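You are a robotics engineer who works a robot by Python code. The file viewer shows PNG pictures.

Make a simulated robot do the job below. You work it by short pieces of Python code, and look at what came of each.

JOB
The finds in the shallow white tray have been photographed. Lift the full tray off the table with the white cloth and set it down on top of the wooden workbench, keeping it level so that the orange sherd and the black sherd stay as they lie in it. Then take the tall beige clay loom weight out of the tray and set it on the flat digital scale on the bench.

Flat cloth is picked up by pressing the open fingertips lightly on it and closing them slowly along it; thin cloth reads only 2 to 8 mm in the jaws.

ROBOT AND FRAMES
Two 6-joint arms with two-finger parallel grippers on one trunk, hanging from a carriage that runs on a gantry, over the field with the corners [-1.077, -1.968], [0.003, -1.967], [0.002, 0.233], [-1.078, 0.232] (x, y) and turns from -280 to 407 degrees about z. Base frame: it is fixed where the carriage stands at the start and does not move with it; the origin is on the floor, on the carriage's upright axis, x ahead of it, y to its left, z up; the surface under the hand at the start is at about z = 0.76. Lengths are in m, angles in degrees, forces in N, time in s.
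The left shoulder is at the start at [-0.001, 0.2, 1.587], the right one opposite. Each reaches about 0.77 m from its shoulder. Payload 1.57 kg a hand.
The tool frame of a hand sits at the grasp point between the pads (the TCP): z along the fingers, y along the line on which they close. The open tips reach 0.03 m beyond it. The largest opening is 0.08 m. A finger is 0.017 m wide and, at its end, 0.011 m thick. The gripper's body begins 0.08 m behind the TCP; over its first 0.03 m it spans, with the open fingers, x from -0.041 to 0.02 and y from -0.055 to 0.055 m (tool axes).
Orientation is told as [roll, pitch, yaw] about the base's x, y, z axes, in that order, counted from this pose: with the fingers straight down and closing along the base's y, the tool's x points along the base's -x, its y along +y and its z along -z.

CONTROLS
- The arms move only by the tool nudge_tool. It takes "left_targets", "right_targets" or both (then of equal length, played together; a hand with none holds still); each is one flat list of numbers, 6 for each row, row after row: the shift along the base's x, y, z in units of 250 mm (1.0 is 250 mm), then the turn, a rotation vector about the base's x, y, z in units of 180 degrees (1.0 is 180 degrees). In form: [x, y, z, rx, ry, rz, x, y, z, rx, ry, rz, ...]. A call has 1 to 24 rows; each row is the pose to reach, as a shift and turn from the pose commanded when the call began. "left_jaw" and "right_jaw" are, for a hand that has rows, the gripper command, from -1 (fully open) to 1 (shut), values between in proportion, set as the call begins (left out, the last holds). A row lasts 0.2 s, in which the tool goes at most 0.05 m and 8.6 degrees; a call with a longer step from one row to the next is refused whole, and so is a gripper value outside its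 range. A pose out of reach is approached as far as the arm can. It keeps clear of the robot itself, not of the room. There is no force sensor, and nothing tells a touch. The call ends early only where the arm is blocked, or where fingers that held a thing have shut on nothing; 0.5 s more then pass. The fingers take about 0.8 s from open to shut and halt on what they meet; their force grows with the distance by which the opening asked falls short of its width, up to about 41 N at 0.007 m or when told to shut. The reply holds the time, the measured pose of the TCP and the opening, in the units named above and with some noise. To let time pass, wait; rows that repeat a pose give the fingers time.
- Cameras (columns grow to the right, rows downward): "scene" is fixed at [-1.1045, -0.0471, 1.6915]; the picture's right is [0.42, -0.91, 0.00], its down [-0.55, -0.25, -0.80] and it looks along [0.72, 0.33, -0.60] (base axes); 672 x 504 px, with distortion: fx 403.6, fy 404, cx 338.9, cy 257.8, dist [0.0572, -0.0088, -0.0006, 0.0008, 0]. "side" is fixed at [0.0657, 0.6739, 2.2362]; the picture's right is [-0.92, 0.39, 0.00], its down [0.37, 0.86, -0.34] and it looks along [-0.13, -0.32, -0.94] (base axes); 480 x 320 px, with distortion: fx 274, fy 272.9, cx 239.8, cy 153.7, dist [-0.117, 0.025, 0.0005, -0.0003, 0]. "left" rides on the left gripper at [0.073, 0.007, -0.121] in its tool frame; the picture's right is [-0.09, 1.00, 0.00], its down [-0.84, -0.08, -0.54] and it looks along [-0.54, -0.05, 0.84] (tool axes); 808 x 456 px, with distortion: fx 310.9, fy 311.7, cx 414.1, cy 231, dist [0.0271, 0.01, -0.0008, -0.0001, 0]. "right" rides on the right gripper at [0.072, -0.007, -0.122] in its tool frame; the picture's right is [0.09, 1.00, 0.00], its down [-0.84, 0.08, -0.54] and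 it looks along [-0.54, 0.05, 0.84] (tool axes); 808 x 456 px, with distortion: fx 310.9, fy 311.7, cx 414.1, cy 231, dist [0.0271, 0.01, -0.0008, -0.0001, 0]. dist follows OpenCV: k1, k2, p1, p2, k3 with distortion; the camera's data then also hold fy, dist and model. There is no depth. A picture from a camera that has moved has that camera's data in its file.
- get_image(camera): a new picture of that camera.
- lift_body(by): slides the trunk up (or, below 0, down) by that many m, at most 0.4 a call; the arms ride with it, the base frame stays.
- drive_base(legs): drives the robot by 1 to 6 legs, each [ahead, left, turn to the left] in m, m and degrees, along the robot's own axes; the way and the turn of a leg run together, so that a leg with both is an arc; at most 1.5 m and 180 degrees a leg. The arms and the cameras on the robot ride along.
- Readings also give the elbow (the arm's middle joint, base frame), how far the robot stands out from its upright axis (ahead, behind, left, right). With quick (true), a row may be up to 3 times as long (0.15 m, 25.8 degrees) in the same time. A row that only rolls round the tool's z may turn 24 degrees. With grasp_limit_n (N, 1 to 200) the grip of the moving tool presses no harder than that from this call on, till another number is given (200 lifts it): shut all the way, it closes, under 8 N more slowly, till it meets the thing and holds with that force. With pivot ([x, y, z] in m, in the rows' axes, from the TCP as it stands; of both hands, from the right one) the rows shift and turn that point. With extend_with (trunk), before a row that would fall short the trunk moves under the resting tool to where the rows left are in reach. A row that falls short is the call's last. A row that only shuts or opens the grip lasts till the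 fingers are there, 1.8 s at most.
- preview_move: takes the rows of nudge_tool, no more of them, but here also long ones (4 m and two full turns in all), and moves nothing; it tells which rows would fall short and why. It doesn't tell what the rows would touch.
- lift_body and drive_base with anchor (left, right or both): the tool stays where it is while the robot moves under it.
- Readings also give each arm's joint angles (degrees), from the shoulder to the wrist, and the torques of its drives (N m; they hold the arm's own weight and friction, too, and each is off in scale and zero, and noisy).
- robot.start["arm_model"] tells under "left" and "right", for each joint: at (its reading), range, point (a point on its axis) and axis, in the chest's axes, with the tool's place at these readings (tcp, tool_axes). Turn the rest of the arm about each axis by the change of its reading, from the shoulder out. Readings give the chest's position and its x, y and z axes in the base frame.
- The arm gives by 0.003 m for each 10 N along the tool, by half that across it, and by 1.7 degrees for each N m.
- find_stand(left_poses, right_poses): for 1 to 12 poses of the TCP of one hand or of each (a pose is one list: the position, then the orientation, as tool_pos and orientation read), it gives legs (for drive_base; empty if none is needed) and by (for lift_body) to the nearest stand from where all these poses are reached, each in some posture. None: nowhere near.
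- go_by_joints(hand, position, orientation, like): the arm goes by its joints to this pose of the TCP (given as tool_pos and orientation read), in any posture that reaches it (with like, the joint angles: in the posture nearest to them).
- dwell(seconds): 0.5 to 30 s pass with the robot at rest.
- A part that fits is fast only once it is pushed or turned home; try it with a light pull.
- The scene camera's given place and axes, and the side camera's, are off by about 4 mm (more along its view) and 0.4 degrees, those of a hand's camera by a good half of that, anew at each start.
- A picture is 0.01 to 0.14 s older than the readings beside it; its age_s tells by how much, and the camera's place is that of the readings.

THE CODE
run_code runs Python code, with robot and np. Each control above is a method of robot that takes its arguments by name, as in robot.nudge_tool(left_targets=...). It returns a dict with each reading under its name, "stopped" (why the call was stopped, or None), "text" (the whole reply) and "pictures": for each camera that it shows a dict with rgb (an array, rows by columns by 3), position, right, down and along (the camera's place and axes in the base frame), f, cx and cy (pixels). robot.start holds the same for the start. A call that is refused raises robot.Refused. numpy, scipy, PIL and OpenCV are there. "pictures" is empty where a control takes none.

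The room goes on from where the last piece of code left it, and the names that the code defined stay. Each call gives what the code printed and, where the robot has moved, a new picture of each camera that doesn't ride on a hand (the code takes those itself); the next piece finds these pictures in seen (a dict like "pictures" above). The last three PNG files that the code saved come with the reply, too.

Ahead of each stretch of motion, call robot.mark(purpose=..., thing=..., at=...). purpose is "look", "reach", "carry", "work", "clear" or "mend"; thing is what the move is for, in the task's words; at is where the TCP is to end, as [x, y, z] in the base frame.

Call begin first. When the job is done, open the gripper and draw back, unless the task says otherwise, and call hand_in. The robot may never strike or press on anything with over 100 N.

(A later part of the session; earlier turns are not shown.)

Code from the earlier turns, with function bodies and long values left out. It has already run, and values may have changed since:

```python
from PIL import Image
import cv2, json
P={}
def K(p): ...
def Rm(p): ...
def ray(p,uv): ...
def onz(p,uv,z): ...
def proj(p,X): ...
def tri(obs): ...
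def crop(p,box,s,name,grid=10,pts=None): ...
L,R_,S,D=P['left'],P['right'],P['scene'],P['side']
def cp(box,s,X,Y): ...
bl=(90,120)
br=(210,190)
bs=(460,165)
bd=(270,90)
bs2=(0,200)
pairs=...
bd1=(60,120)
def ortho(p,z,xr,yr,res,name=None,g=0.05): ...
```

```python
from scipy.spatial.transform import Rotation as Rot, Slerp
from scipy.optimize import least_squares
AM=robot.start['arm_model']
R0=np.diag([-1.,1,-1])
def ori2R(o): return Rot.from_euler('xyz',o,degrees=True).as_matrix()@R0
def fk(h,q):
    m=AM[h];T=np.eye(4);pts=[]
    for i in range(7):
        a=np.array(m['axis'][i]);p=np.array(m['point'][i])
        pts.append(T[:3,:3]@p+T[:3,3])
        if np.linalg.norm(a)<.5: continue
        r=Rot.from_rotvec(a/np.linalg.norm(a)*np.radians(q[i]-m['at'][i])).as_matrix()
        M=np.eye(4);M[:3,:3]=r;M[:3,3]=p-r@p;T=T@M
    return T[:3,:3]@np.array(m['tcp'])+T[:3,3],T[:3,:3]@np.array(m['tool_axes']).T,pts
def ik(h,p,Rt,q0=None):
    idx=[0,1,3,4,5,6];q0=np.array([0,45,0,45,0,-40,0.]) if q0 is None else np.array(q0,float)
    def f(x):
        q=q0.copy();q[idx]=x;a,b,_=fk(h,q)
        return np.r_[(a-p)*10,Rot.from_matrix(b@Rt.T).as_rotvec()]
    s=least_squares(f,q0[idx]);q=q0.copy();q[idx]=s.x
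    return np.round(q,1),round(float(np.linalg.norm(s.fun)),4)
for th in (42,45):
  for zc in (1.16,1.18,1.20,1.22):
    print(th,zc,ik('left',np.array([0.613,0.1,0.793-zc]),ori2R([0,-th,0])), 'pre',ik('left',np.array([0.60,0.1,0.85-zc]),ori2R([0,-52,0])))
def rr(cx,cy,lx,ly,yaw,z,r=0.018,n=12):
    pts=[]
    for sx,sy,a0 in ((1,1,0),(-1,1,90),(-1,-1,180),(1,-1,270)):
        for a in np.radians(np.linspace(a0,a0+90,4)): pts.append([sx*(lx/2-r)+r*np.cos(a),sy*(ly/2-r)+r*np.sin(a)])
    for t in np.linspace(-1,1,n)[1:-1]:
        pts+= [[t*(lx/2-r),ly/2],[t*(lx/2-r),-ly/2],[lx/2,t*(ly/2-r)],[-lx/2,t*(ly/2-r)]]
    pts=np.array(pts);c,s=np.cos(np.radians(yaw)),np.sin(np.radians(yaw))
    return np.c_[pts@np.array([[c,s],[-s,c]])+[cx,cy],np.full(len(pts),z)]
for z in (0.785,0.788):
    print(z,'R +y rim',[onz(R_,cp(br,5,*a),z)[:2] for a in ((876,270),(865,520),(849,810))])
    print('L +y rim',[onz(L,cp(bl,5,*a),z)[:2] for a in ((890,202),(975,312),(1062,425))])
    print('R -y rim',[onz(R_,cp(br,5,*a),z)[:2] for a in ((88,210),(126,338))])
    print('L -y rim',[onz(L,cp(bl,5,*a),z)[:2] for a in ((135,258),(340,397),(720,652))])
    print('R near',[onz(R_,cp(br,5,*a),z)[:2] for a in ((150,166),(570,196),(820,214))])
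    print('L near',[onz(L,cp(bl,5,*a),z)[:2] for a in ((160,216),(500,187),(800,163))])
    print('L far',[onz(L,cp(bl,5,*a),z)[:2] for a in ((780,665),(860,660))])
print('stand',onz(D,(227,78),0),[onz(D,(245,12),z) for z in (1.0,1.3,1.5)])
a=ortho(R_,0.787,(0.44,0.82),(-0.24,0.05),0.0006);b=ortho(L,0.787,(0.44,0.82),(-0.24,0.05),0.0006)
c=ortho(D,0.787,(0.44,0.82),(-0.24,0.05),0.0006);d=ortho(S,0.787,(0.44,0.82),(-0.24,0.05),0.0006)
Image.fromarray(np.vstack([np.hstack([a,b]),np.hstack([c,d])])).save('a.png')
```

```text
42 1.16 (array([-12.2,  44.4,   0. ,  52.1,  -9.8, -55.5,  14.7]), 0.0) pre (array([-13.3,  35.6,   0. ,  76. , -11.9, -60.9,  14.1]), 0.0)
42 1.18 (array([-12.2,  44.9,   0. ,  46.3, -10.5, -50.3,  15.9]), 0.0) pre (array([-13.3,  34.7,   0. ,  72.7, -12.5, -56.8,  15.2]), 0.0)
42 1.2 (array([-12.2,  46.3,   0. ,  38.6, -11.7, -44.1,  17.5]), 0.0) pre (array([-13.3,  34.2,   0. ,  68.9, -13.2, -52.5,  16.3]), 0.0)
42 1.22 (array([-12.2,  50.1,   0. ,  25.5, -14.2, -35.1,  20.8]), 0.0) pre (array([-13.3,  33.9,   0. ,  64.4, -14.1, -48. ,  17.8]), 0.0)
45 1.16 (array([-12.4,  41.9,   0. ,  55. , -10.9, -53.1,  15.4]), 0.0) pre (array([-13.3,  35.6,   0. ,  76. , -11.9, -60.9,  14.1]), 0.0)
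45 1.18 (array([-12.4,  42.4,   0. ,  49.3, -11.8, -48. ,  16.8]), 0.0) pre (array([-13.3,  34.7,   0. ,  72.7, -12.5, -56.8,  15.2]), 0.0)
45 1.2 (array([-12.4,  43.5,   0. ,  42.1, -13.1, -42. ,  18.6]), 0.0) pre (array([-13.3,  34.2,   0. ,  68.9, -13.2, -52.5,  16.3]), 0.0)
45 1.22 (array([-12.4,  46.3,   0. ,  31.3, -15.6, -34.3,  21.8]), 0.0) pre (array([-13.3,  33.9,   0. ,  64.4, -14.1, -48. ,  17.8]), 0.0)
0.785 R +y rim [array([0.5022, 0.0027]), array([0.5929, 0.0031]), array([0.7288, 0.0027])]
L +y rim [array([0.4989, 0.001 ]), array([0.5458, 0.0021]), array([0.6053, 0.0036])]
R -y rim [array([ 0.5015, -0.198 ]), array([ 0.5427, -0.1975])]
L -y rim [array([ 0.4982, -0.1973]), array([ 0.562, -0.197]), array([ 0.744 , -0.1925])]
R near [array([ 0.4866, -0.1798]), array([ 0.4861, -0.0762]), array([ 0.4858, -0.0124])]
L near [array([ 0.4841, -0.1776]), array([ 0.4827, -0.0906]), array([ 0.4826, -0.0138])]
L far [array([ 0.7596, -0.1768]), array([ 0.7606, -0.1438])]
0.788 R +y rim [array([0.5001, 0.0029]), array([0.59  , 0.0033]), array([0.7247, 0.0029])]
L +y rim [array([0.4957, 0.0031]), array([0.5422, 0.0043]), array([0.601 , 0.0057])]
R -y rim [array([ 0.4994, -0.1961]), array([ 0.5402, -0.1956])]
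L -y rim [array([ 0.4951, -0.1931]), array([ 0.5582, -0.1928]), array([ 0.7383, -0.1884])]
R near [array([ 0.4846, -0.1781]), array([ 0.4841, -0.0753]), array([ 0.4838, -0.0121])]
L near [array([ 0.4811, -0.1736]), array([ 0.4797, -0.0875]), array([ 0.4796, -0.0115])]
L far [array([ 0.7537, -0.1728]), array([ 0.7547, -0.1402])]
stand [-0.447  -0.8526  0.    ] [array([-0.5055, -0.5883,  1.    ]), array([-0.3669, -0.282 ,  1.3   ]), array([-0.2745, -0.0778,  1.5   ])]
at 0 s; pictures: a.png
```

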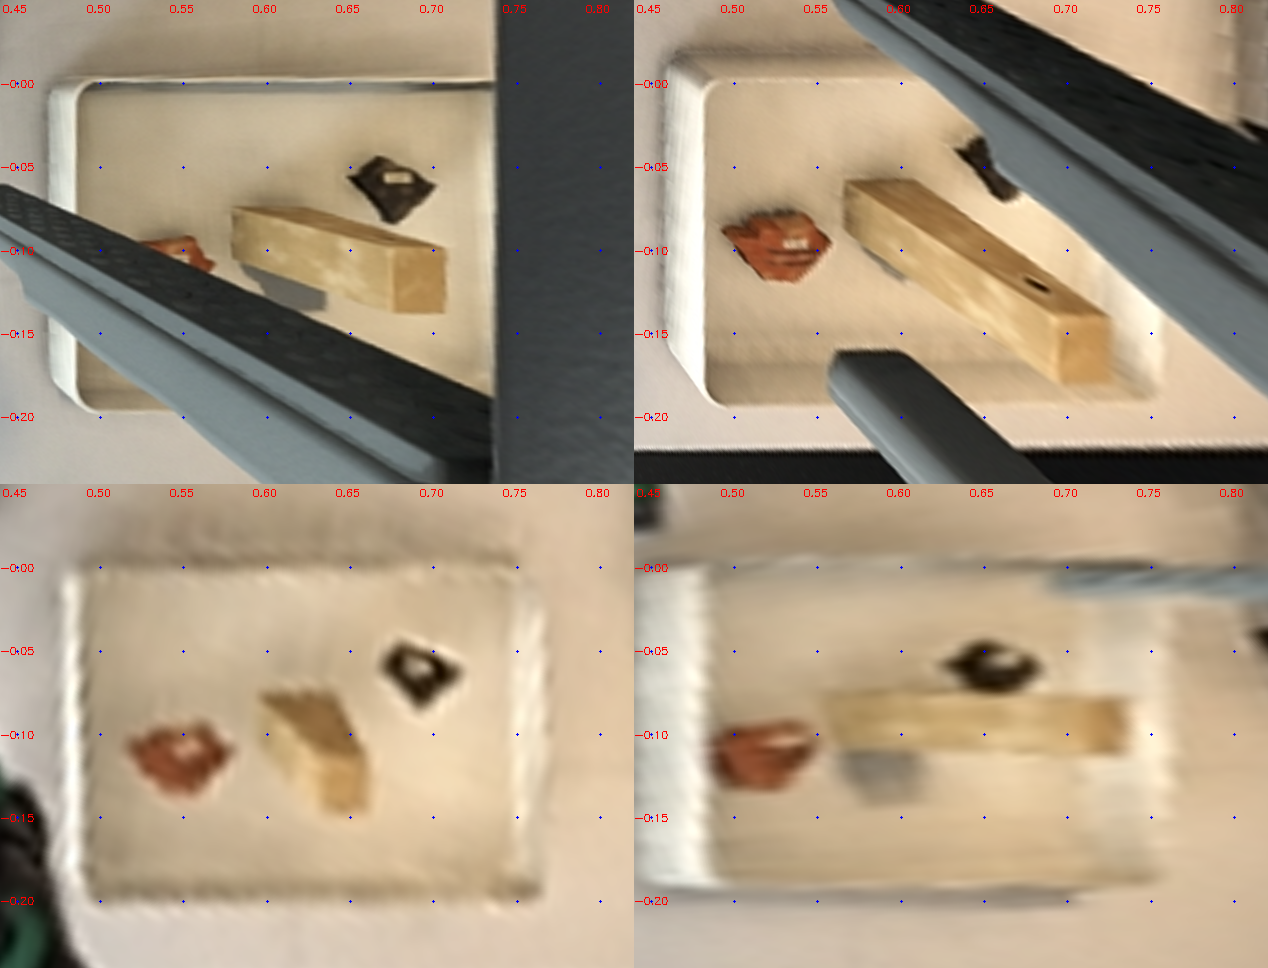

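```python
def ease(n):
    t=np.arange(1,n+1)/n; return 0.5-0.5*np.cos(np.pi*t)
def rows_of(ps,rvs): return [float(v) for p,r in zip(ps,rvs) for v in np.r_[np.array(p)/0.25,np.array(r)/180.]]
def line(dp,rv,n,pw=1.0):
    s=ease(n); return rows_of([np.array(dp)*a for a in s],[np.array(rv,float)*(1-(1-a)**pw) for a in s])
def show(r):
    for k in r:
        if k not in('pictures','text','arm_model'): print(k,r[k])
lt=line([0.60-0.3212,0.098-0.1994,0.228],[0,-21.4,0],14,1.3)
rt=line([0.60-0.3344,-0.100-0.0258,0.228],[0,-49.9,0],14,1.3)
print(robot.preview_move(left_targets=lt,right_targets=rt)['text'])
for h,rows in(('left',lt),('right',rt)):
    q=robot.start[h+'_joint angles']
    for row in np.array(rows).reshape(-1,6):
        p=np.array(robot.start[h+'_tool_pos'])+row[:3]*.25-np.array(robot.start['chest position'])
        q,e=ik(h,p,Rot.from_rotvec(row[3:]*np.pi).as_matrix()@ori2R(robot.start[h+'_orientation']),q);print(h,q)
print(robot.find_stand(left_poses=[[-1.08,0.69,0.94,0,-45,90]],right_poses=[[-0.88,0.69,0.94,0,-45,90]]))
```

```text
right hand would fall short: row 2, 3, 4, 5, 6, 7, 8, 9, 10, 11, 12, 13, 14 (row 2: joint 3 at its end (1 is at the shoulder); short by 0.011 m and 2.0 degrees; another posture of the arm reaches the last pose; with extend_with the robot looks for a place from which the rows are in reach)
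left [ -0.2  -7.3   0.   85.   -0.2 -48.7   0.3]
left [ -1.2  -6.5   0.   85.8  -0.8 -49.4   1.5]
left [ -2.6  -4.9   0.   86.9  -1.8 -50.4   3.3]
left [ -4.3  -2.6   0.   87.8  -3.  -51.6   5.4]
left [ -6.    0.5   0.   88.3  -4.4 -52.9   7.5]
left [ -7.7   4.4   0.   88.   -5.9 -54.1   9.5]
left [ -9.1   9.    0.   86.7  -7.3 -54.9  11.1]
left [-10.4  14.    0.   84.3  -8.7 -55.3  12.5]
left [-11.3  19.1   0.   80.9  -9.9 -55.2  13.6]
left [-12.1  24.1   0.   77.  -10.9 -54.7  14.6]
left [-12.6  28.6   0.   72.8 -11.7 -53.9  15.4]
left [-13.   32.3   0.   69.1 -12.3 -53.2  16. ]
left [-13.2  34.7   0.   66.4 -12.7 -52.7  16.4]
left [-13.3  35.6   0.   65.4 -12.8 -52.5  16.5]
right [-33.8  45.9   0.    5.4  -0.7 -50.6  34.2]
right [-33.2  51.5   0.   -6.2  -2.7 -42.5  35.1]
right [-32.2  56.6   0.  -16.3  -6.6 -34.6  37.5]
right [-30.8  61.4   0.  -25.  -13.6 -26.8  42.4]
right [-29.   65.7   0.  -32.1 -25.6 -19.9  52.1]
right [-26.9  69.4   0.  -37.5 -45.5 -14.8  69.4]
right [-24.5  72.4   0.  -41.1 -72.4 -12.5  93.6]
right [-22.1  74.7   0.  -42.9 -96.7 -12.6 115.1]
right [ -19.6   76.6    0.   -43.1 -112.3  -13.6  128. ]
right [ -17.4   77.9    0.   -42.2 -120.7  -14.1  134.1]
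right [ -15.6   78.8    0.   -40.6 -124.3  -13.8  135.9]
right [ -14.3   79.4    0.   -38.7 -124.5  -13.   134.7]
right [ -13.4   79.7    0.   -37.3 -122.6  -12.1  131.9]
right [ -13.1   79.8    0.   -36.7 -121.   -11.7  130.1]
{'stopped': None, 'text': 'legs: [[-0.9749, 0.2323, 0.0], [0.0, 0.0, 90.0]]\nby: -0.2', 'legs': [[-0.9749, 0.2323, 0.0], [0.0, 0.0, 90.0]], 'by': -0.2, 'pictures': {}}
at 0 s; pictures: scene, side
```

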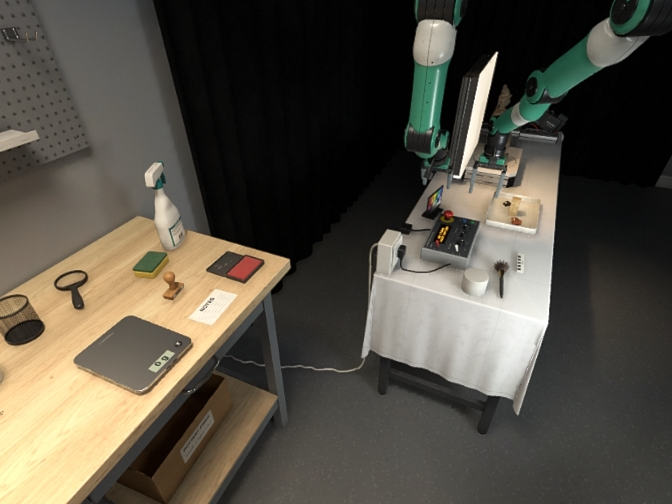

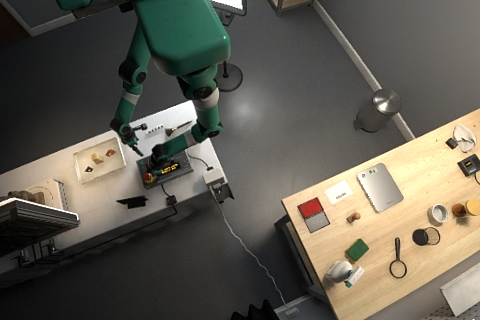

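```python
ch=np.array(robot.start['chest position'])
qs=np.array(robot.start['right_joint angles'],float)
qe,_=ik('right',np.array([0.60,-0.100,1.228])-ch,ori2R([0,-50,0]),[-13,35,0,65,12,-52,16]);print(qe)
def jrows(h,qs,qe,S_,Se=None):
    p0,Ra,_=fk(h,qs);ps=[];rv=[]
    for i,s in enumerate(S_):
        q=qs+(qe-qs)*s
        p,Rb,_=fk(h,q);ps.append(p-p0);rv.append(np.degrees(Rot.from_matrix(Rb@Ra.T).as_rotvec()))
    return rows_of(ps,rv),np.array(ps),np.array(rv)
for name,S_ in (('ease',ease(14)),('lin',np.arange(1,15)/14),('out',np.sin(np.arange(1,15)/14*np.pi/2))):
    rt,ps,rv=jrows('right',qs,qe,S_)
    print(name,robot.preview_move(left_targets=lt,right_targets=rt)['text'])
print(ps,rv)
```

```text
[-13.1  35.5   0.   65.4 -12.7 -52.4  16.4]
ease every row is in reach
lin every row is in reach
out every row is in reach
[[ 0.0387 -0.0009  0.014 ]
 [ 0.0758 -0.0053  0.031 ]
 [ 0.1105 -0.0129  0.0506]
 [ 0.142  -0.0234  0.072 ]
 [ 0.1698 -0.0359  0.0945]
 [ 0.1937 -0.0498  0.1172]
 [ 0.2134 -0.0643  0.1394]
 [ 0.2293 -0.0785  0.1602]
 [ 0.2417 -0.0918  0.179 ]
 [ 0.2509 -0.1035  0.1952]
 [ 0.2575 -0.1131  0.2083]
 [ 0.2618 -0.1203  0.2179]
 [ 0.2643 -0.1247  0.2237]
 [ 0.2651 -0.1261  0.2257]] [[  1.8288  -5.241    0.3945]
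 [  3.191  -10.5735   0.6863]
 [  4.0873 -15.8918   0.8764]
 [  4.5426 -21.0907   0.9705]
 [  4.6036 -26.0697   0.9788]
 [  4.3349 -30.7372   0.9149]
 [  3.8142 -35.0128   0.7954]
 [  3.1269 -38.8292   0.6389]
 [  2.3609 -42.1325   0.4644]
 [  1.6004 -44.8812   0.2908]
 [  0.9216 -47.0452   0.1355]
 [  0.3883 -48.6037   0.0132]
 [  0.0485 -49.5436  -0.0649]
 [ -0.0682 -49.8577  -0.0917]]
at 0 s; pictures: scene, side
```

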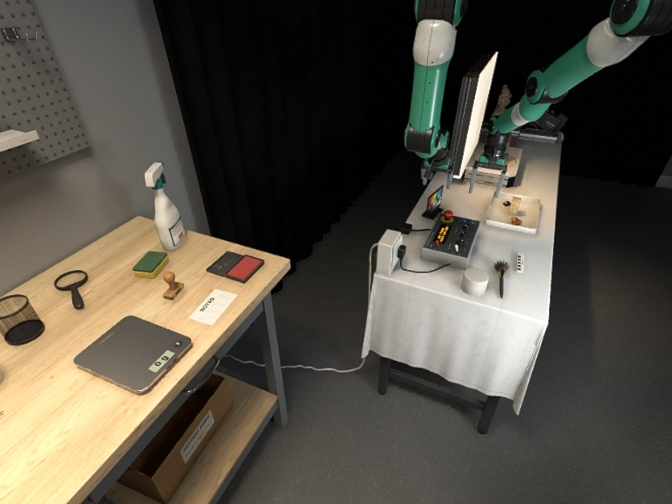

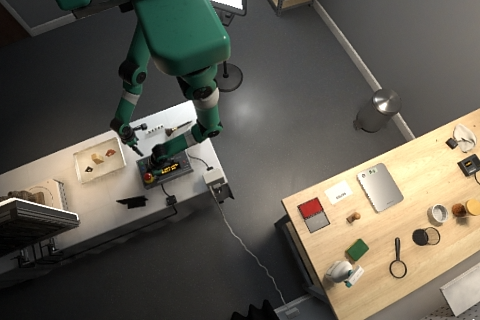

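```python
robot.mark(purpose='reach',thing='shallow white tray',at=[0.613,-0.196,0.793])
r=robot.drive_base(legs=[[0,-0.096,0]]);show(r)
S_=np.sin(np.arange(1,15)/14*np.pi/2)
rt,_,_=jrows('right',qs,qe,S_)
r=robot.nudge_tool(left_targets=lt,right_targets=rt,left_jaw=0.0,right_jaw=0.0);show(r);print(r['text'][:300], r['pictures'].keys())
def hands():
    out={}
    for c in('left','right'):
        g=robot.get_image(camera=c);out[c]=g['pictures'][c]
    Image.fromarray(np.vstack([out['left']['rgb'],out['right']['rgb']])).save('h.png');return out
H1=hands()
```

```text
stopped None
t 1.3
left_tool_pos [0.3219, 0.101, 1.0001]
left_orientation [0.0, -28.6, 0.0]
left_width 0.0797
left_joint angles [0.0, -7.8, 0.0, 85.1, 0.0, -48.7, 0.0]
left_joint torques [0.59, 3.06, 0.12, 5.62, 0.14, 0.42, -0.09]
left_elbow [-0.0072, 0.1001, 1.2785]
right_tool_pos [0.3343, -0.0719, 1.0008]
right_orientation [0.1, -0.1, 0.0]
right_width 0.0799
right_joint angles [-33.9, 42.8, 0.0, 12.2, 0.0, -55.0, 33.9]
right_joint torques [-0.14, 11.37, -0.27, 3.53, -0.01, 0.01, -0.04]
right_elbow [0.1926, -0.1665, 1.3869]
trunk travel left (down, up) [-0.586, 0.05]
robot x, y, heading [-0.002, -0.0977, -0.1]
stands out [0.386, 0.094, 0.263, 0.287]
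chest position [-0.0019, -0.0987, 1.5863]
chest axes [[1.0, 0.0, 0.0], [0.0, 1.0, 0.0001], [0.0, -0.0001, 1.0]]
stopped None
t 4.6
left_tool_pos [0.6019, -0.0015, 1.2291]
left_orientation [0.0, -50.0, 0.2]
left_width 0.0399
left_joint angles [-13.3, 35.9, 0.0, 65.1, -13.0, -52.6, 16.8]
left_joint torques [0.35, 10.36, 0.12, 6.0, -0.12, 0.72, -0.06]
left_elbow [0.1965, 0.0499, 1.3602]
right_tool_pos [0.5994, -0.1991, 1.2261]
right_orientation [-0.2, -49.7, 0.1]
right_width 0.0398
right_joint angles [-13.2, 35.4, 0.0, 65.7, -12.8, -52.8, 16.4]
right_joint torques [-0.12, 11.57, -0.44, 5.63, -0.25, 0.93, -0.11]
right_elbow [0.1947, -0.2518, 1.3583]
left joints allow a turn about the tool's z of [190.0, -150.0]
right joints allow a turn about the tool's z of [150.0, -190.0]
trunk travel left (down, up) [-0.586, 0.05]
robot x, y, heading [-0.002, -0.0981, -0.1]
stands out [0.631, 0.094, 0.276, 0.275]
chest position [-0.0019, -0.0991, 1.5861]
chest axes [[1.0, -0.0001, 0.0], [0.0001, 1.0, 0.0], [0.0, 0.0, 1.0]]
t: 4.6
left_tool_pos: [0.6019, -0.0015, 1.2291]
left_orientation: [0.0, -50.0, 0.2]
left_width: 0.0399
left_joint angles: [-13.3, 35.9, 0.0, 65.1, -13.0, -52.6, 16.8]
left_joint torques: [0.35, 10.36, 0.12, 6.0, -0.12, 0.72, -0.06]
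left_elbow: [0.1965, 0.0499, 1.3602]
right_tool_pos: [0.5994, -0.199 dict_keys([])
at 5 s; pictures: scene, side, h.png
```

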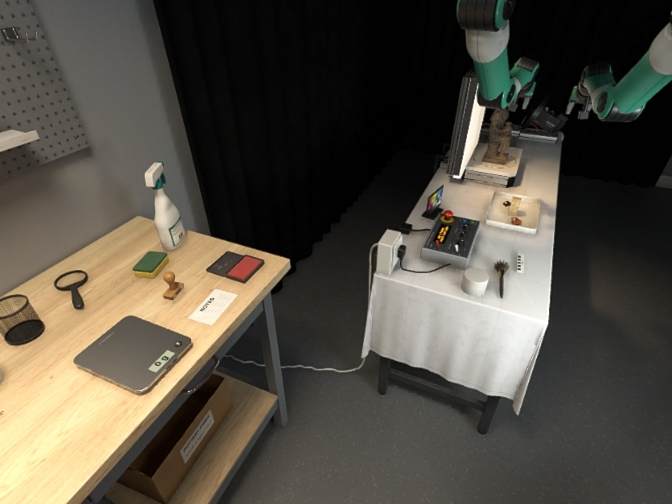

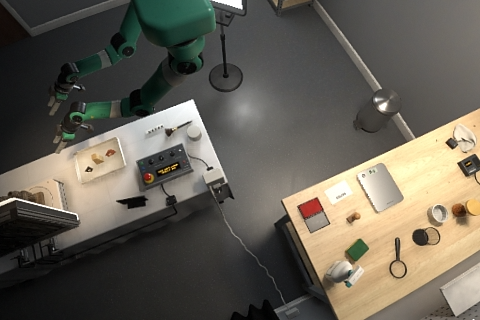

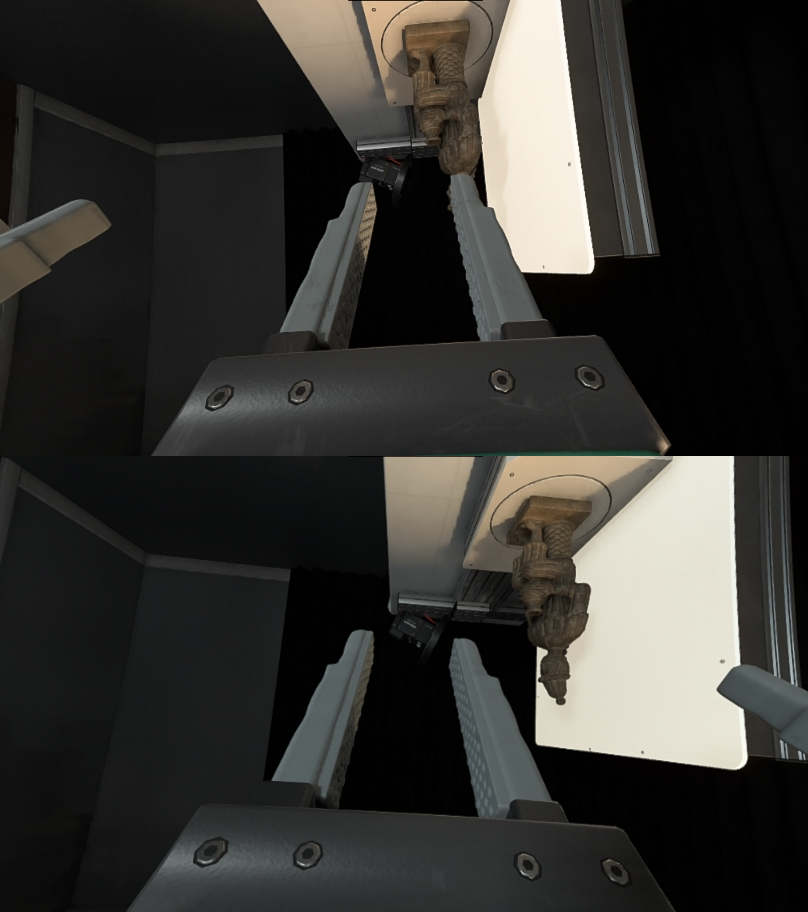

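```python
r=robot.lift_body(by=-0.376);show(r)
H2=hands()
```

```text
stopped None
t 9.7
left_tool_pos [0.6011, 0.0004, 0.8525]
left_orientation [0.0, -50.0, 0.2]
left_width 0.0399
left_joint angles [-13.3, 35.9, 0.0, 65.3, -13.0, -52.7, 16.7]
left_joint torques [0.24, 9.76, 0.13, 6.04, -0.19, 0.72, 0.02]
left_elbow [0.1986, 0.0523, 0.9857]
right_tool_pos [0.5988, -0.1985, 0.8507]
right_orientation [-0.2, -49.9, -0.1]
right_width 0.0398
right_joint angles [-13.2, 35.4, 0.0, 65.7, -12.8, -52.7, 16.4]
right_joint torques [-0.01, 11.99, -0.41, 5.09, -0.22, 0.93, -0.02]
right_elbow [0.1972, -0.2524, 0.9833]
trunk travel left (down, up) [-0.21, 0.426]
robot x, y, heading [-0.002, -0.0981, -0.1]
stands out [0.631, 0.094, 0.276, 0.275]
chest position [-0.0018, -0.0985, 1.2107]
chest axes [[1.0, -0.0001, 0.0], [0.0001, 1.0, 0.0], [0.0, 0.0, 1.0]]
at 10 s; pictures: scene, side, h.png
```

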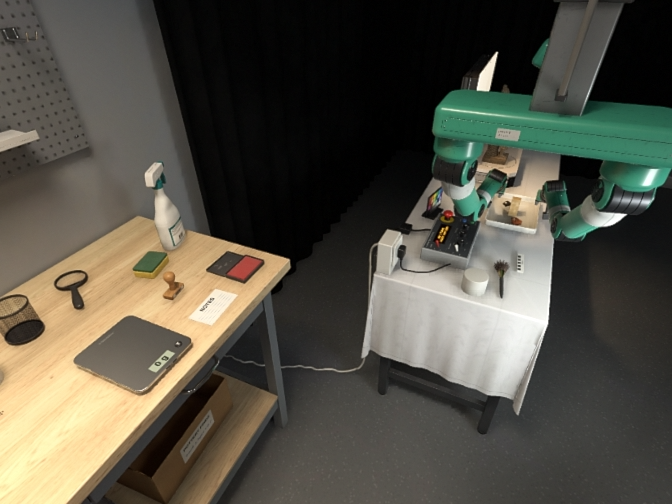

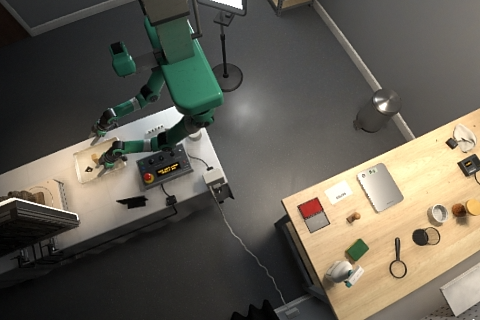

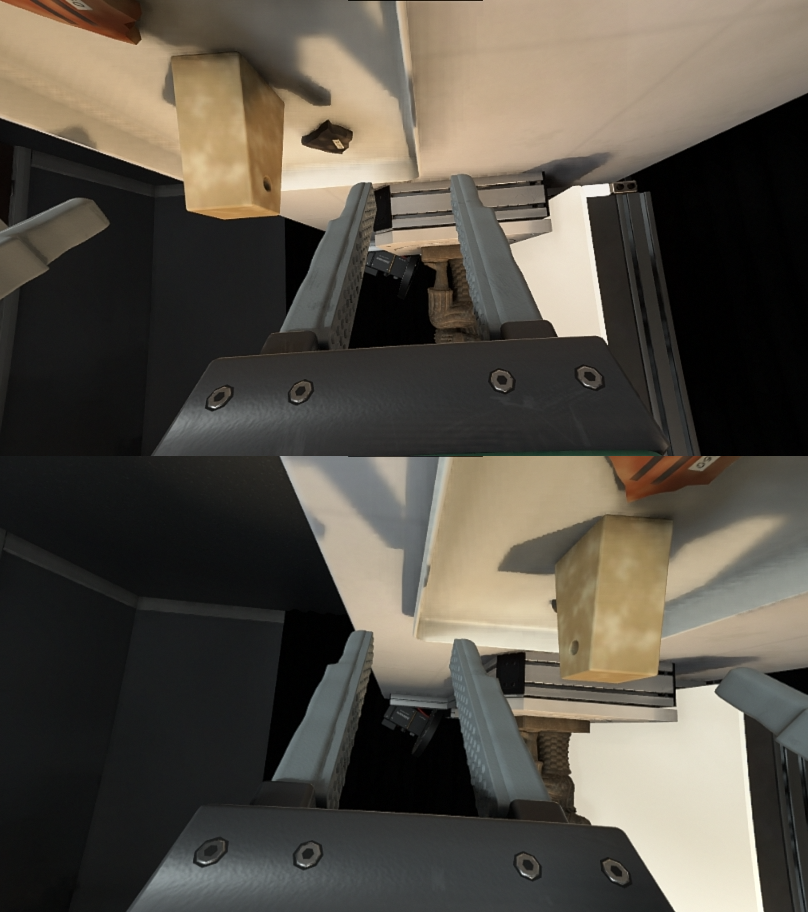

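```python
rim=rr(0.625,-0.097,0.278,0.198,0,0.785)
def vis(p,X):
    X=np.array(X);c=(X-p['position'])@Rm(p).T;X=X[c[:,2]>0.03];u=proj(p,X);return u[(abs(u)<2000).all(1)]
crop(H2['left'],(150,0,450,240),4,'a.png',pts=vis(H2['left'],rim))
crop(H2['right'],(390,0,690,240),4,'b.png',pts=vis(H2['right'],rim))
for c in H2: print({k:v for k,v in H2[c].items() if k in('position','along','right','down')})
```

```text
{'position': array([0.4605, 0.0062, 0.8752]), 'right': array([0.0537, 0.9961, 0.0709]), 'down': array([ 0.1248, -0.0771,  0.9891]), 'along': array([ 0.9908, -0.0442, -0.1285])}
{'position': array([ 0.4594, -0.2027,  0.8732]), 'right': array([-0.0578,  0.9956, -0.0738]), 'down': array([0.1246, 0.0806, 0.9889]), 'along': array([ 0.9905,  0.048 , -0.1286])}
at 10 s; pictures: a.png, b.png
```

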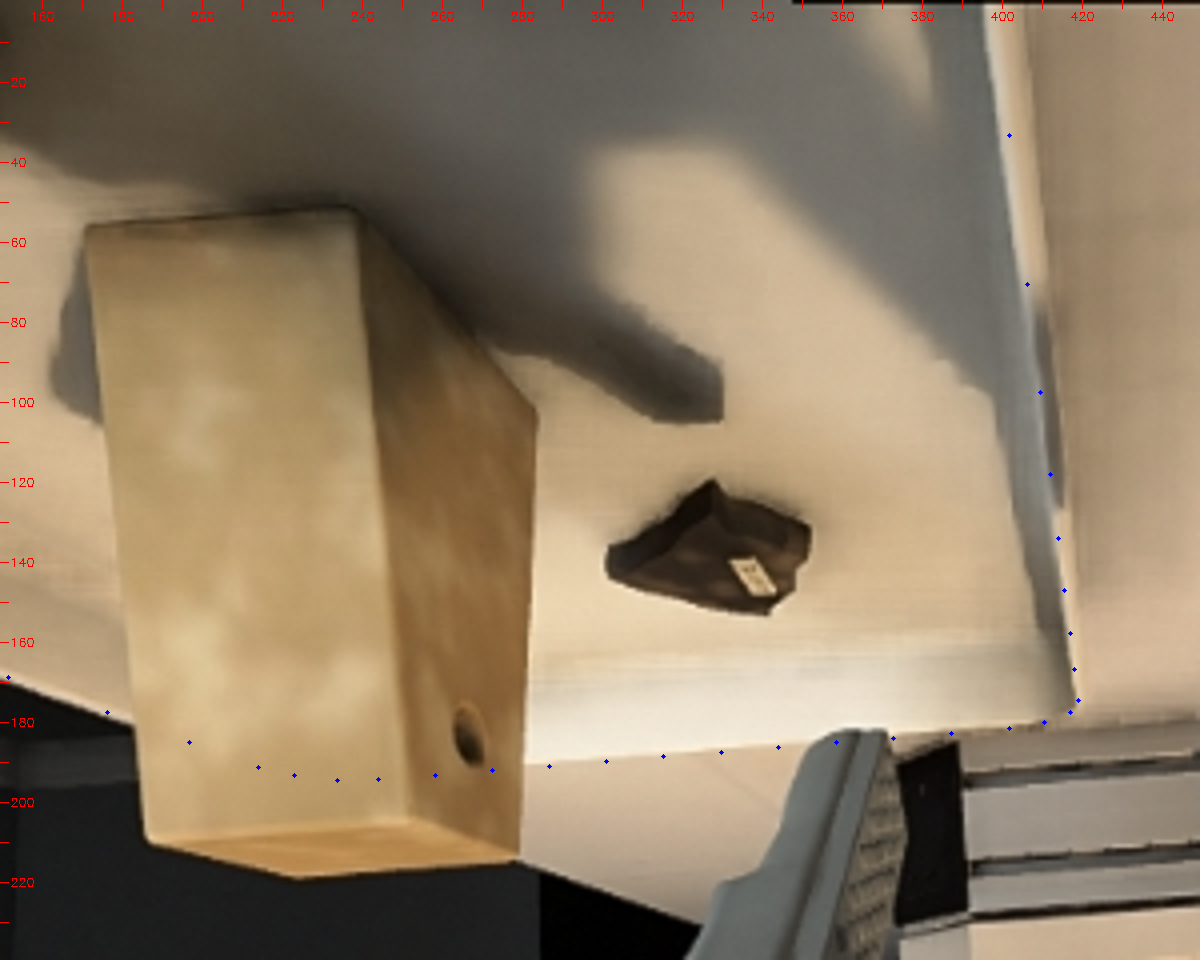

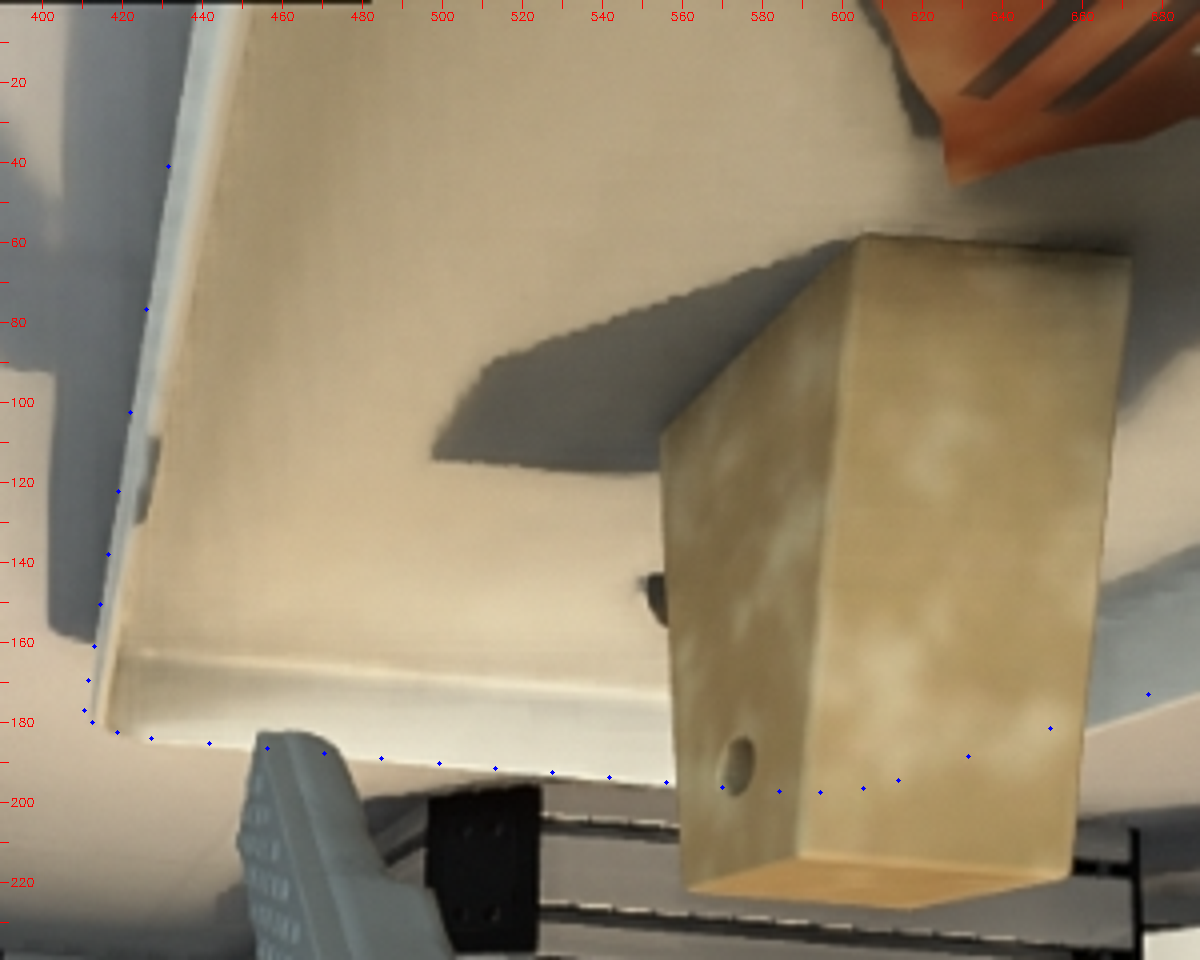

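```python
l2,r2=H2['left'],H2['right'];b1=(150,0);b2=(390,0)
for n,a,b,c,d in [('bot near -y',(87,228),(861,234),(708,382),(487,465)),('bot near +y',(355,208),(1132,258),(806,376),(597,472)),
 ('top near -y',(146,840),(803,857),(674,598),(413,685)),('top near +y',(408,818),(1071,876),(779,588),(540,692)),('top far -y',(298,880),(684,890),(724,633),(421,750)),('top far +y',(519,860),(912,909),(824,625),(544,757))]:
    o=[(l2,cp(b1,4,*a)),(r2,cp(b2,4,*b))]
    print(n,tri(o),tri(o+[(L,cp(bl,5,*c)),(R_,cp(br,5,*d))])[0])
for z in(0.785,0.787):
  print('left rim',[onz(l2,cp(b1,4,*a),z) for a in((984,20),(1022,20),(1030,290),(1050,290),(1056,520),(1067,520))])
  print('right rim',[onz(r2,cp(b2,4,*a),z) for a in((192,20),(220,20),(150,290),(172,290),(113,520),(130,520))])
print('left rim seen from right',[onz(r2,cp(b2,4,1140,711),z) for z in (0.785,0.787,0.789)])
print('right rim seen from left',[onz(l2,cp(b1,4,60,698),z) for z in (0.785,0.787,0.789)])
for c,p in(('left',l2),('right',r2)):
    T=np.array(r[c+'_tool_pos']);Rt=ori2R(r[c+'_orientation'])
    pts=[T+Rt@np.array([x,y,0.03]) for x in(-.006,.006) for y in(-.02,.02)]
    crop(p,(330,150,510,230),6,c[0]+'.png',pts=proj(p,pts))
```

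```text
bot near -y (array([ 0.5962, -0.1102,  0.7644]), [array([-0.3, -0.7]), array([-0.3,  0.8])]) [ 0.5963 -0.1113  0.765 ]
bot near +y (array([ 0.5958, -0.0777,  0.7649]), [array([-0.1, -0.4]), array([-0.2,  0.5])]) [ 0.5959 -0.0786  0.7656]
top near -y (array([ 0.6055, -0.1101,  0.8381]), [array([0.2, 1.4]), array([ 0.3, -1.4])]) [ 0.6065 -0.1108  0.8386]
top near +y (array([ 0.6048, -0.0777,  0.838 ]), [array([0.2, 1.3]), array([ 0.3, -1.3])]) [ 0.6062 -0.078   0.8385]
top far -y (array([ 0.633 , -0.1101,  0.8382]), [array([0.1, 0.7]), array([ 0.1, -0.7])]) [ 0.6334 -0.1112  0.8385]
top far +y (array([ 0.6319, -0.0775,  0.8382]), [array([0.1, 1.1]), array([ 0.2, -1.1])]) [ 0.6329 -0.0782  0.8386]
left rim [array([0.5572, 0.0011, 0.785 ]), array([0.5576, 0.0043, 0.785 ]), array([0.5931, 0.0022, 0.785 ]), array([0.5935, 0.0045, 0.785 ]), array([0.6512, 0.002 , 0.785 ]), array([0.6515, 0.0037, 0.785 ])]
right rim [array([ 0.5536, -0.196 ,  0.785 ]), array([ 0.5533, -0.1937,  0.785 ]), array([ 0.5886, -0.196 ,  0.785 ]), array([ 0.5882, -0.1935,  0.785 ]), array([ 0.6454, -0.1961,  0.785 ]), array([ 0.6448, -0.1935,  0.785 ])]
left rim [array([0.555 , 0.0012, 0.787 ]), array([0.5554, 0.0043, 0.787 ]), array([0.5902, 0.0023, 0.787 ]), array([0.5905, 0.0045, 0.787 ]), array([0.6469, 0.0021, 0.787 ]), array([0.6473, 0.0038, 0.787 ])]
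right rim [array([ 0.5515, -0.1961,  0.787 ]), array([ 0.5512, -0.1939,  0.787 ]), array([ 0.5856, -0.1961,  0.787 ]), array([ 0.5853, -0.1938,  0.787 ]), array([ 0.6411, -0.1963,  0.787 ]), array([ 0.6406, -0.1937,  0.787 ])]
left rim seen from right [array([0.6886, 0.0082, 0.785 ]), array([0.6834, 0.0035, 0.787 ]), array([ 0.6782, -0.0013,  0.789 ])]
right rim seen from left [array([ 0.6922, -0.1971,  0.785 ]), array([ 0.6871, -0.1926,  0.787 ]), array([ 0.6819, -0.1881,  0.789 ])]
at 10 s; pictures: l.png, r.png
```

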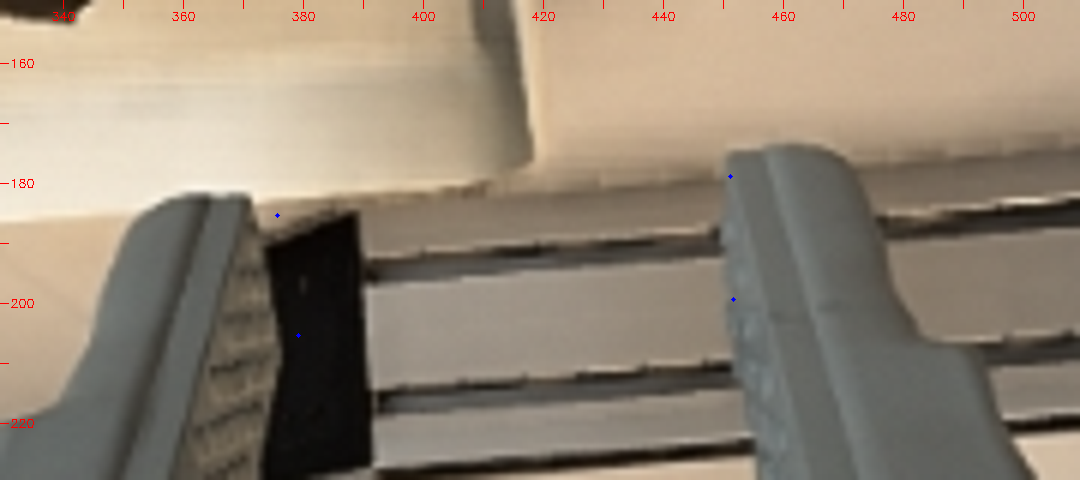

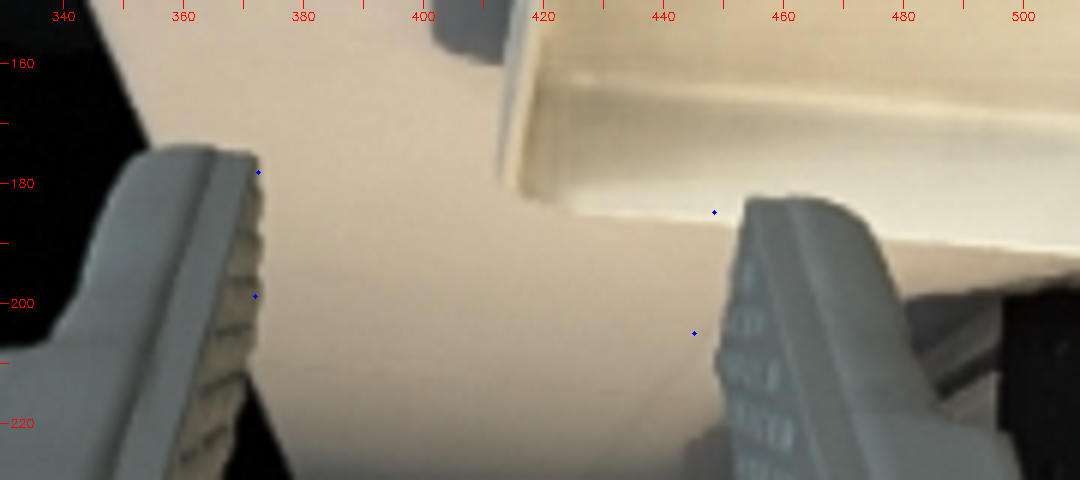

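```python
def state(n=6):
    G=[robot.get_image(camera='side') for _ in range(n)]
    return {k:np.mean([g[k] for g in G],0) for k in G[0] if k.endswith(('tool_pos','orientation','width','angles','torques')) or k in('robot x, y, heading','chest position')}
st=state();print(st)
if not st: st={k:np.array(v) for k,v in r.items() if k.endswith(('tool_pos','orientation'))}
def drot(o0,o1): return np.degrees(Rot.from_matrix(ori2R(o1)@ori2R(o0).T).as_rotvec())
pl,pr=st['left_tool_pos'],st['right_tool_pos']
dl=[0.6085-pl[0],0.0041,0.793-pl[2]];dr=[0.6085-pr[0],0.0047,0.793-pr[2]]
lt=line(dl,drot(st['left_orientation'],[0,-45,0]),7);rt=line(dr,drot(st['right_orientation'],[0,-45,0]),7)
pv=robot.preview_move(left_targets=lt,right_targets=rt)['text'];print(pv)
if 'every row' in pv:
    r=robot.nudge_tool(left_targets=lt,right_targets=rt);show(r);H3=hands()
```

```text
{}
every row is in reach
stopped None
t 11.5
left_tool_pos [0.6073, 0.0046, 0.7935]
left_orientation [0.0, -45.1, -0.1]
left_width 0.0399
left_joint angles [-12.2, 42.8, 0.0, 40.7, -13.5, -39.8, 19.0]
left_joint torques [0.26, 11.2, -0.01, 5.73, -0.15, 0.66, -0.02]
left_elbow [0.225, 0.0528, 1.0116]
right_tool_pos [0.6086, -0.1946, 0.7937]
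right_orientation [0.1, -45.1, 0.0]
right_width 0.0398
right_joint angles [-12.9, 44.0, 0.0, 38.5, -14.5, -39.0, 20.6]
right_joint torques [-0.47, 12.34, -0.41, 5.39, -0.18, 0.67, -0.03]
right_elbow [0.2276, -0.2477, 1.02]
left joints allow a turn about the tool's z of [190.0, -150.0]
right joints allow a turn about the tool's z of [150.0, -190.0]
trunk travel left (down, up) [-0.21, 0.426]
robot x, y, heading [-0.002, -0.0981, -0.1]
stands out [0.638, 0.094, 0.275, 0.275]
chest position [-0.0018, -0.0985, 1.2107]
chest axes [[1.0, -0.0001, 0.0], [0.0001, 1.0, 0.0], [0.0, 0.0, 1.0]]
at 12 s; pictures: scene, side, h.png
```

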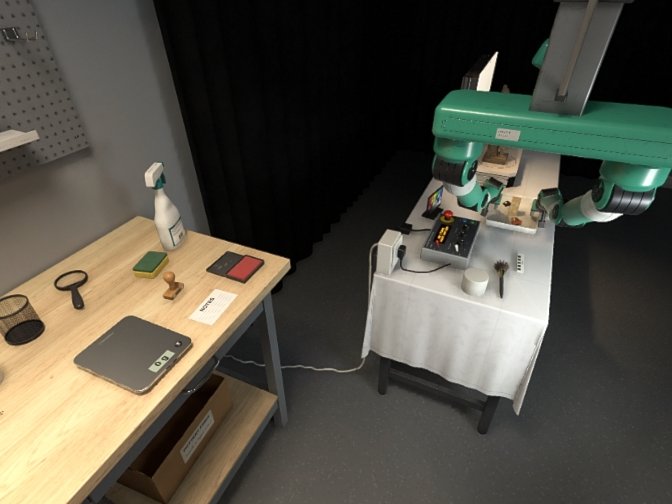

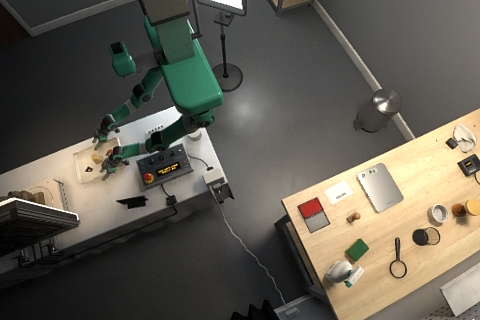

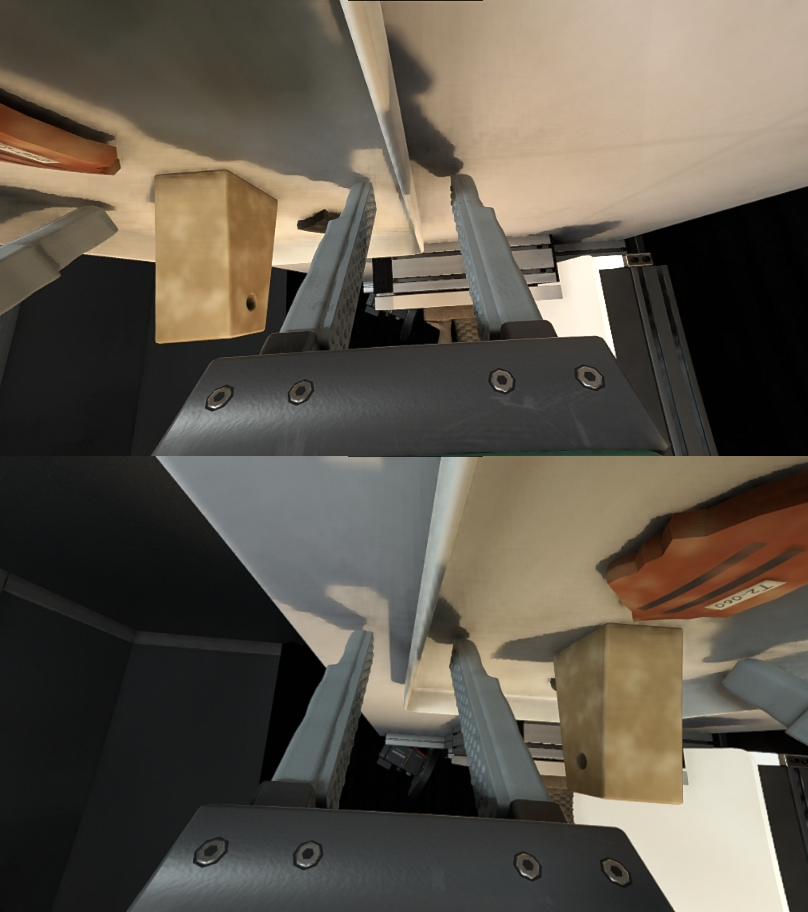

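```python
for c in('left','right'):
    p=H3[c];T=np.array(r[c+'_tool_pos'])
    m=onz(p,(410.7,178) if c=='left' else (413,178),0.7665);print(c,m,p['position'])
    pts=[[x,m[1],0.7855] for x in np.arange(0.52,0.76,0.02)]
    crop(p,(320,0,500,270),4,c[0]+'.png',pts=proj(p,pts))
Image.fromarray(np.hstack([np.array(Image.open('l.png')),np.array(Image.open('r.png'))])).save('a.png')
import os;os.remove('l.png');os.remove('r.png')
```

```text
left [0.624  0.0033 0.7665] [0.4698 0.0116 0.8279]
right [ 0.624  -0.1947  0.7665] [ 0.4715 -0.2002  0.8272]
at 12 s; pictures: a.png
```

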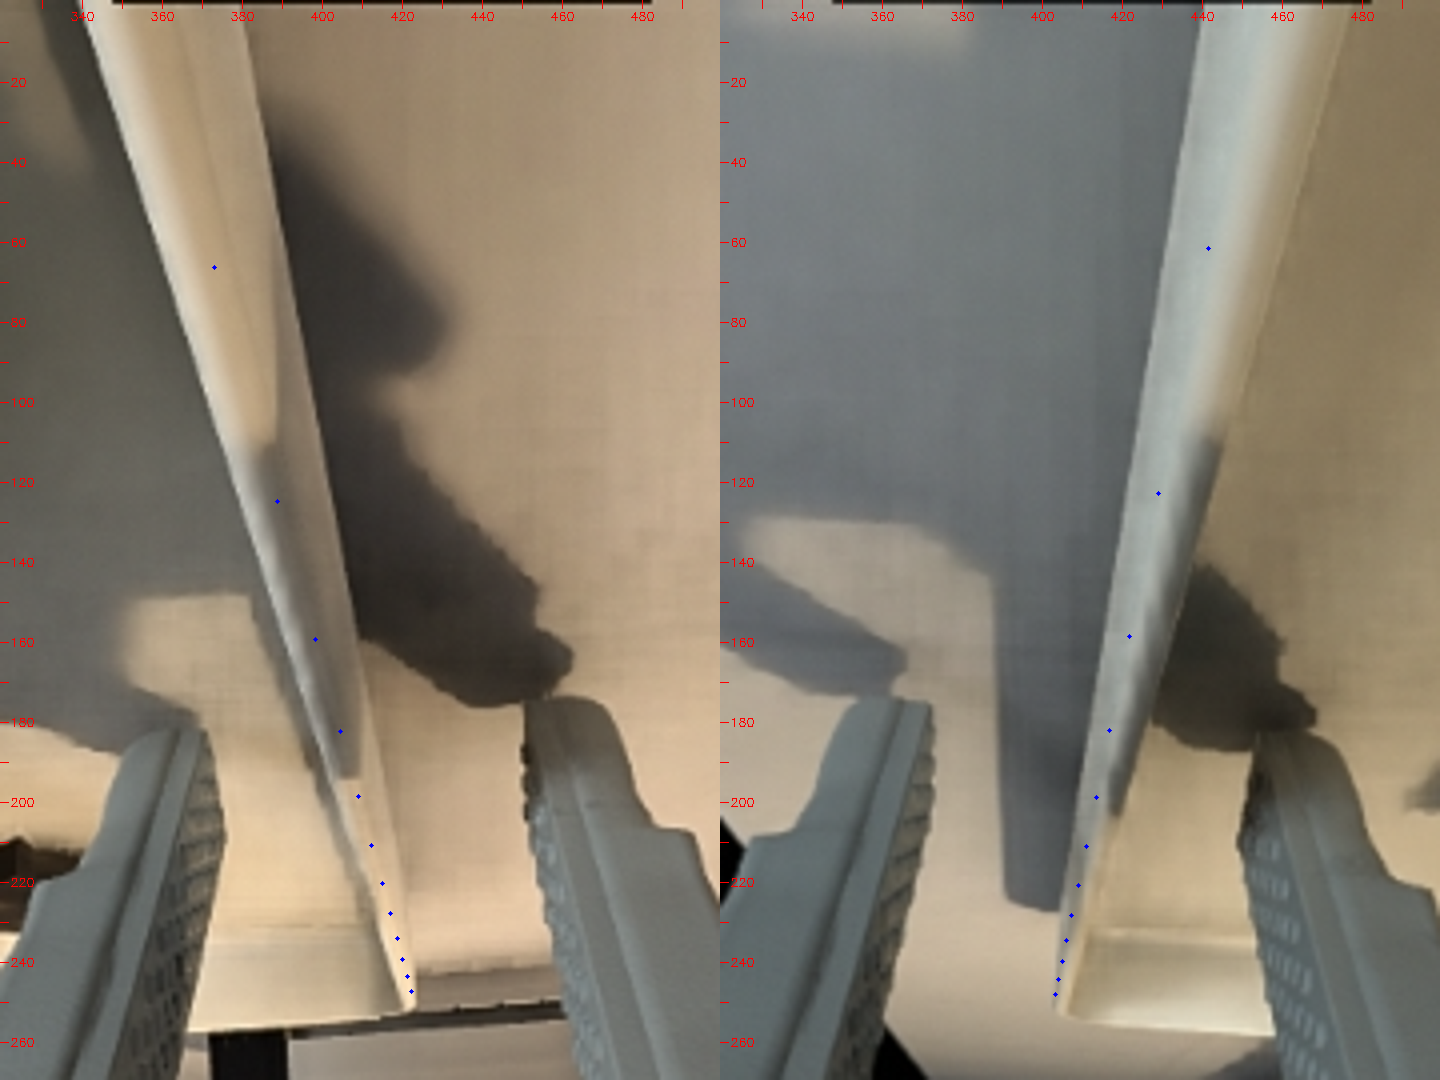

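```python
lt=rows_of([[0.0005,-0.001,0]]*5,[[0,0,0]]*5);rt=rows_of([[0,0.0014,0]]*5,[[0,0,0]]*5)
r=robot.nudge_tool(left_targets=lt,right_targets=rt,left_jaw=1,right_jaw=1);show(r);G0=r;H4=hands()
```

```text
stopped None
t 12.6
left_tool_pos [0.6078, 0.0041, 0.7936]
left_orientation [0.1, -45.1, -0.1]
left_width 0.0022
left_joint angles [-12.3, 43.1, 0.0, 40.2, -13.7, -39.6, 19.3]
left_joint torques [-0.79, 10.64, 0.14, 6.12, 0.28, 0.62, -0.02]
left_elbow [0.2269, 0.0514, 1.0126]
right_tool_pos [0.6098, -0.1932, 0.7939]
right_orientation [0.0, -45.1, 0.1]
right_width 0.0024
right_joint angles [-13.0, 43.9, 0.0, 38.7, -14.6, -39.2, 20.7]
right_joint torques [-1.04, 11.89, -0.42, 4.66, 0.18, 0.72, -0.08]
right_elbow [0.2276, -0.2477, 1.02]
left joints allow a turn about the tool's z of [190.0, -150.0]
right joints allow a turn about the tool's z of [150.0, -190.0]
trunk travel left (down, up) [-0.21, 0.426]
robot x, y, heading [-0.002, -0.0981, -0.1]
stands out [0.638, 0.094, 0.275, 0.275]
chest position [-0.0018, -0.0986, 1.2107]
chest axes [[1.0, -0.0001, 0.0], [0.0001, 1.0, 0.0], [0.0, 0.0, 1.0]]
at 13 s; pictures: scene, side, h.png
```

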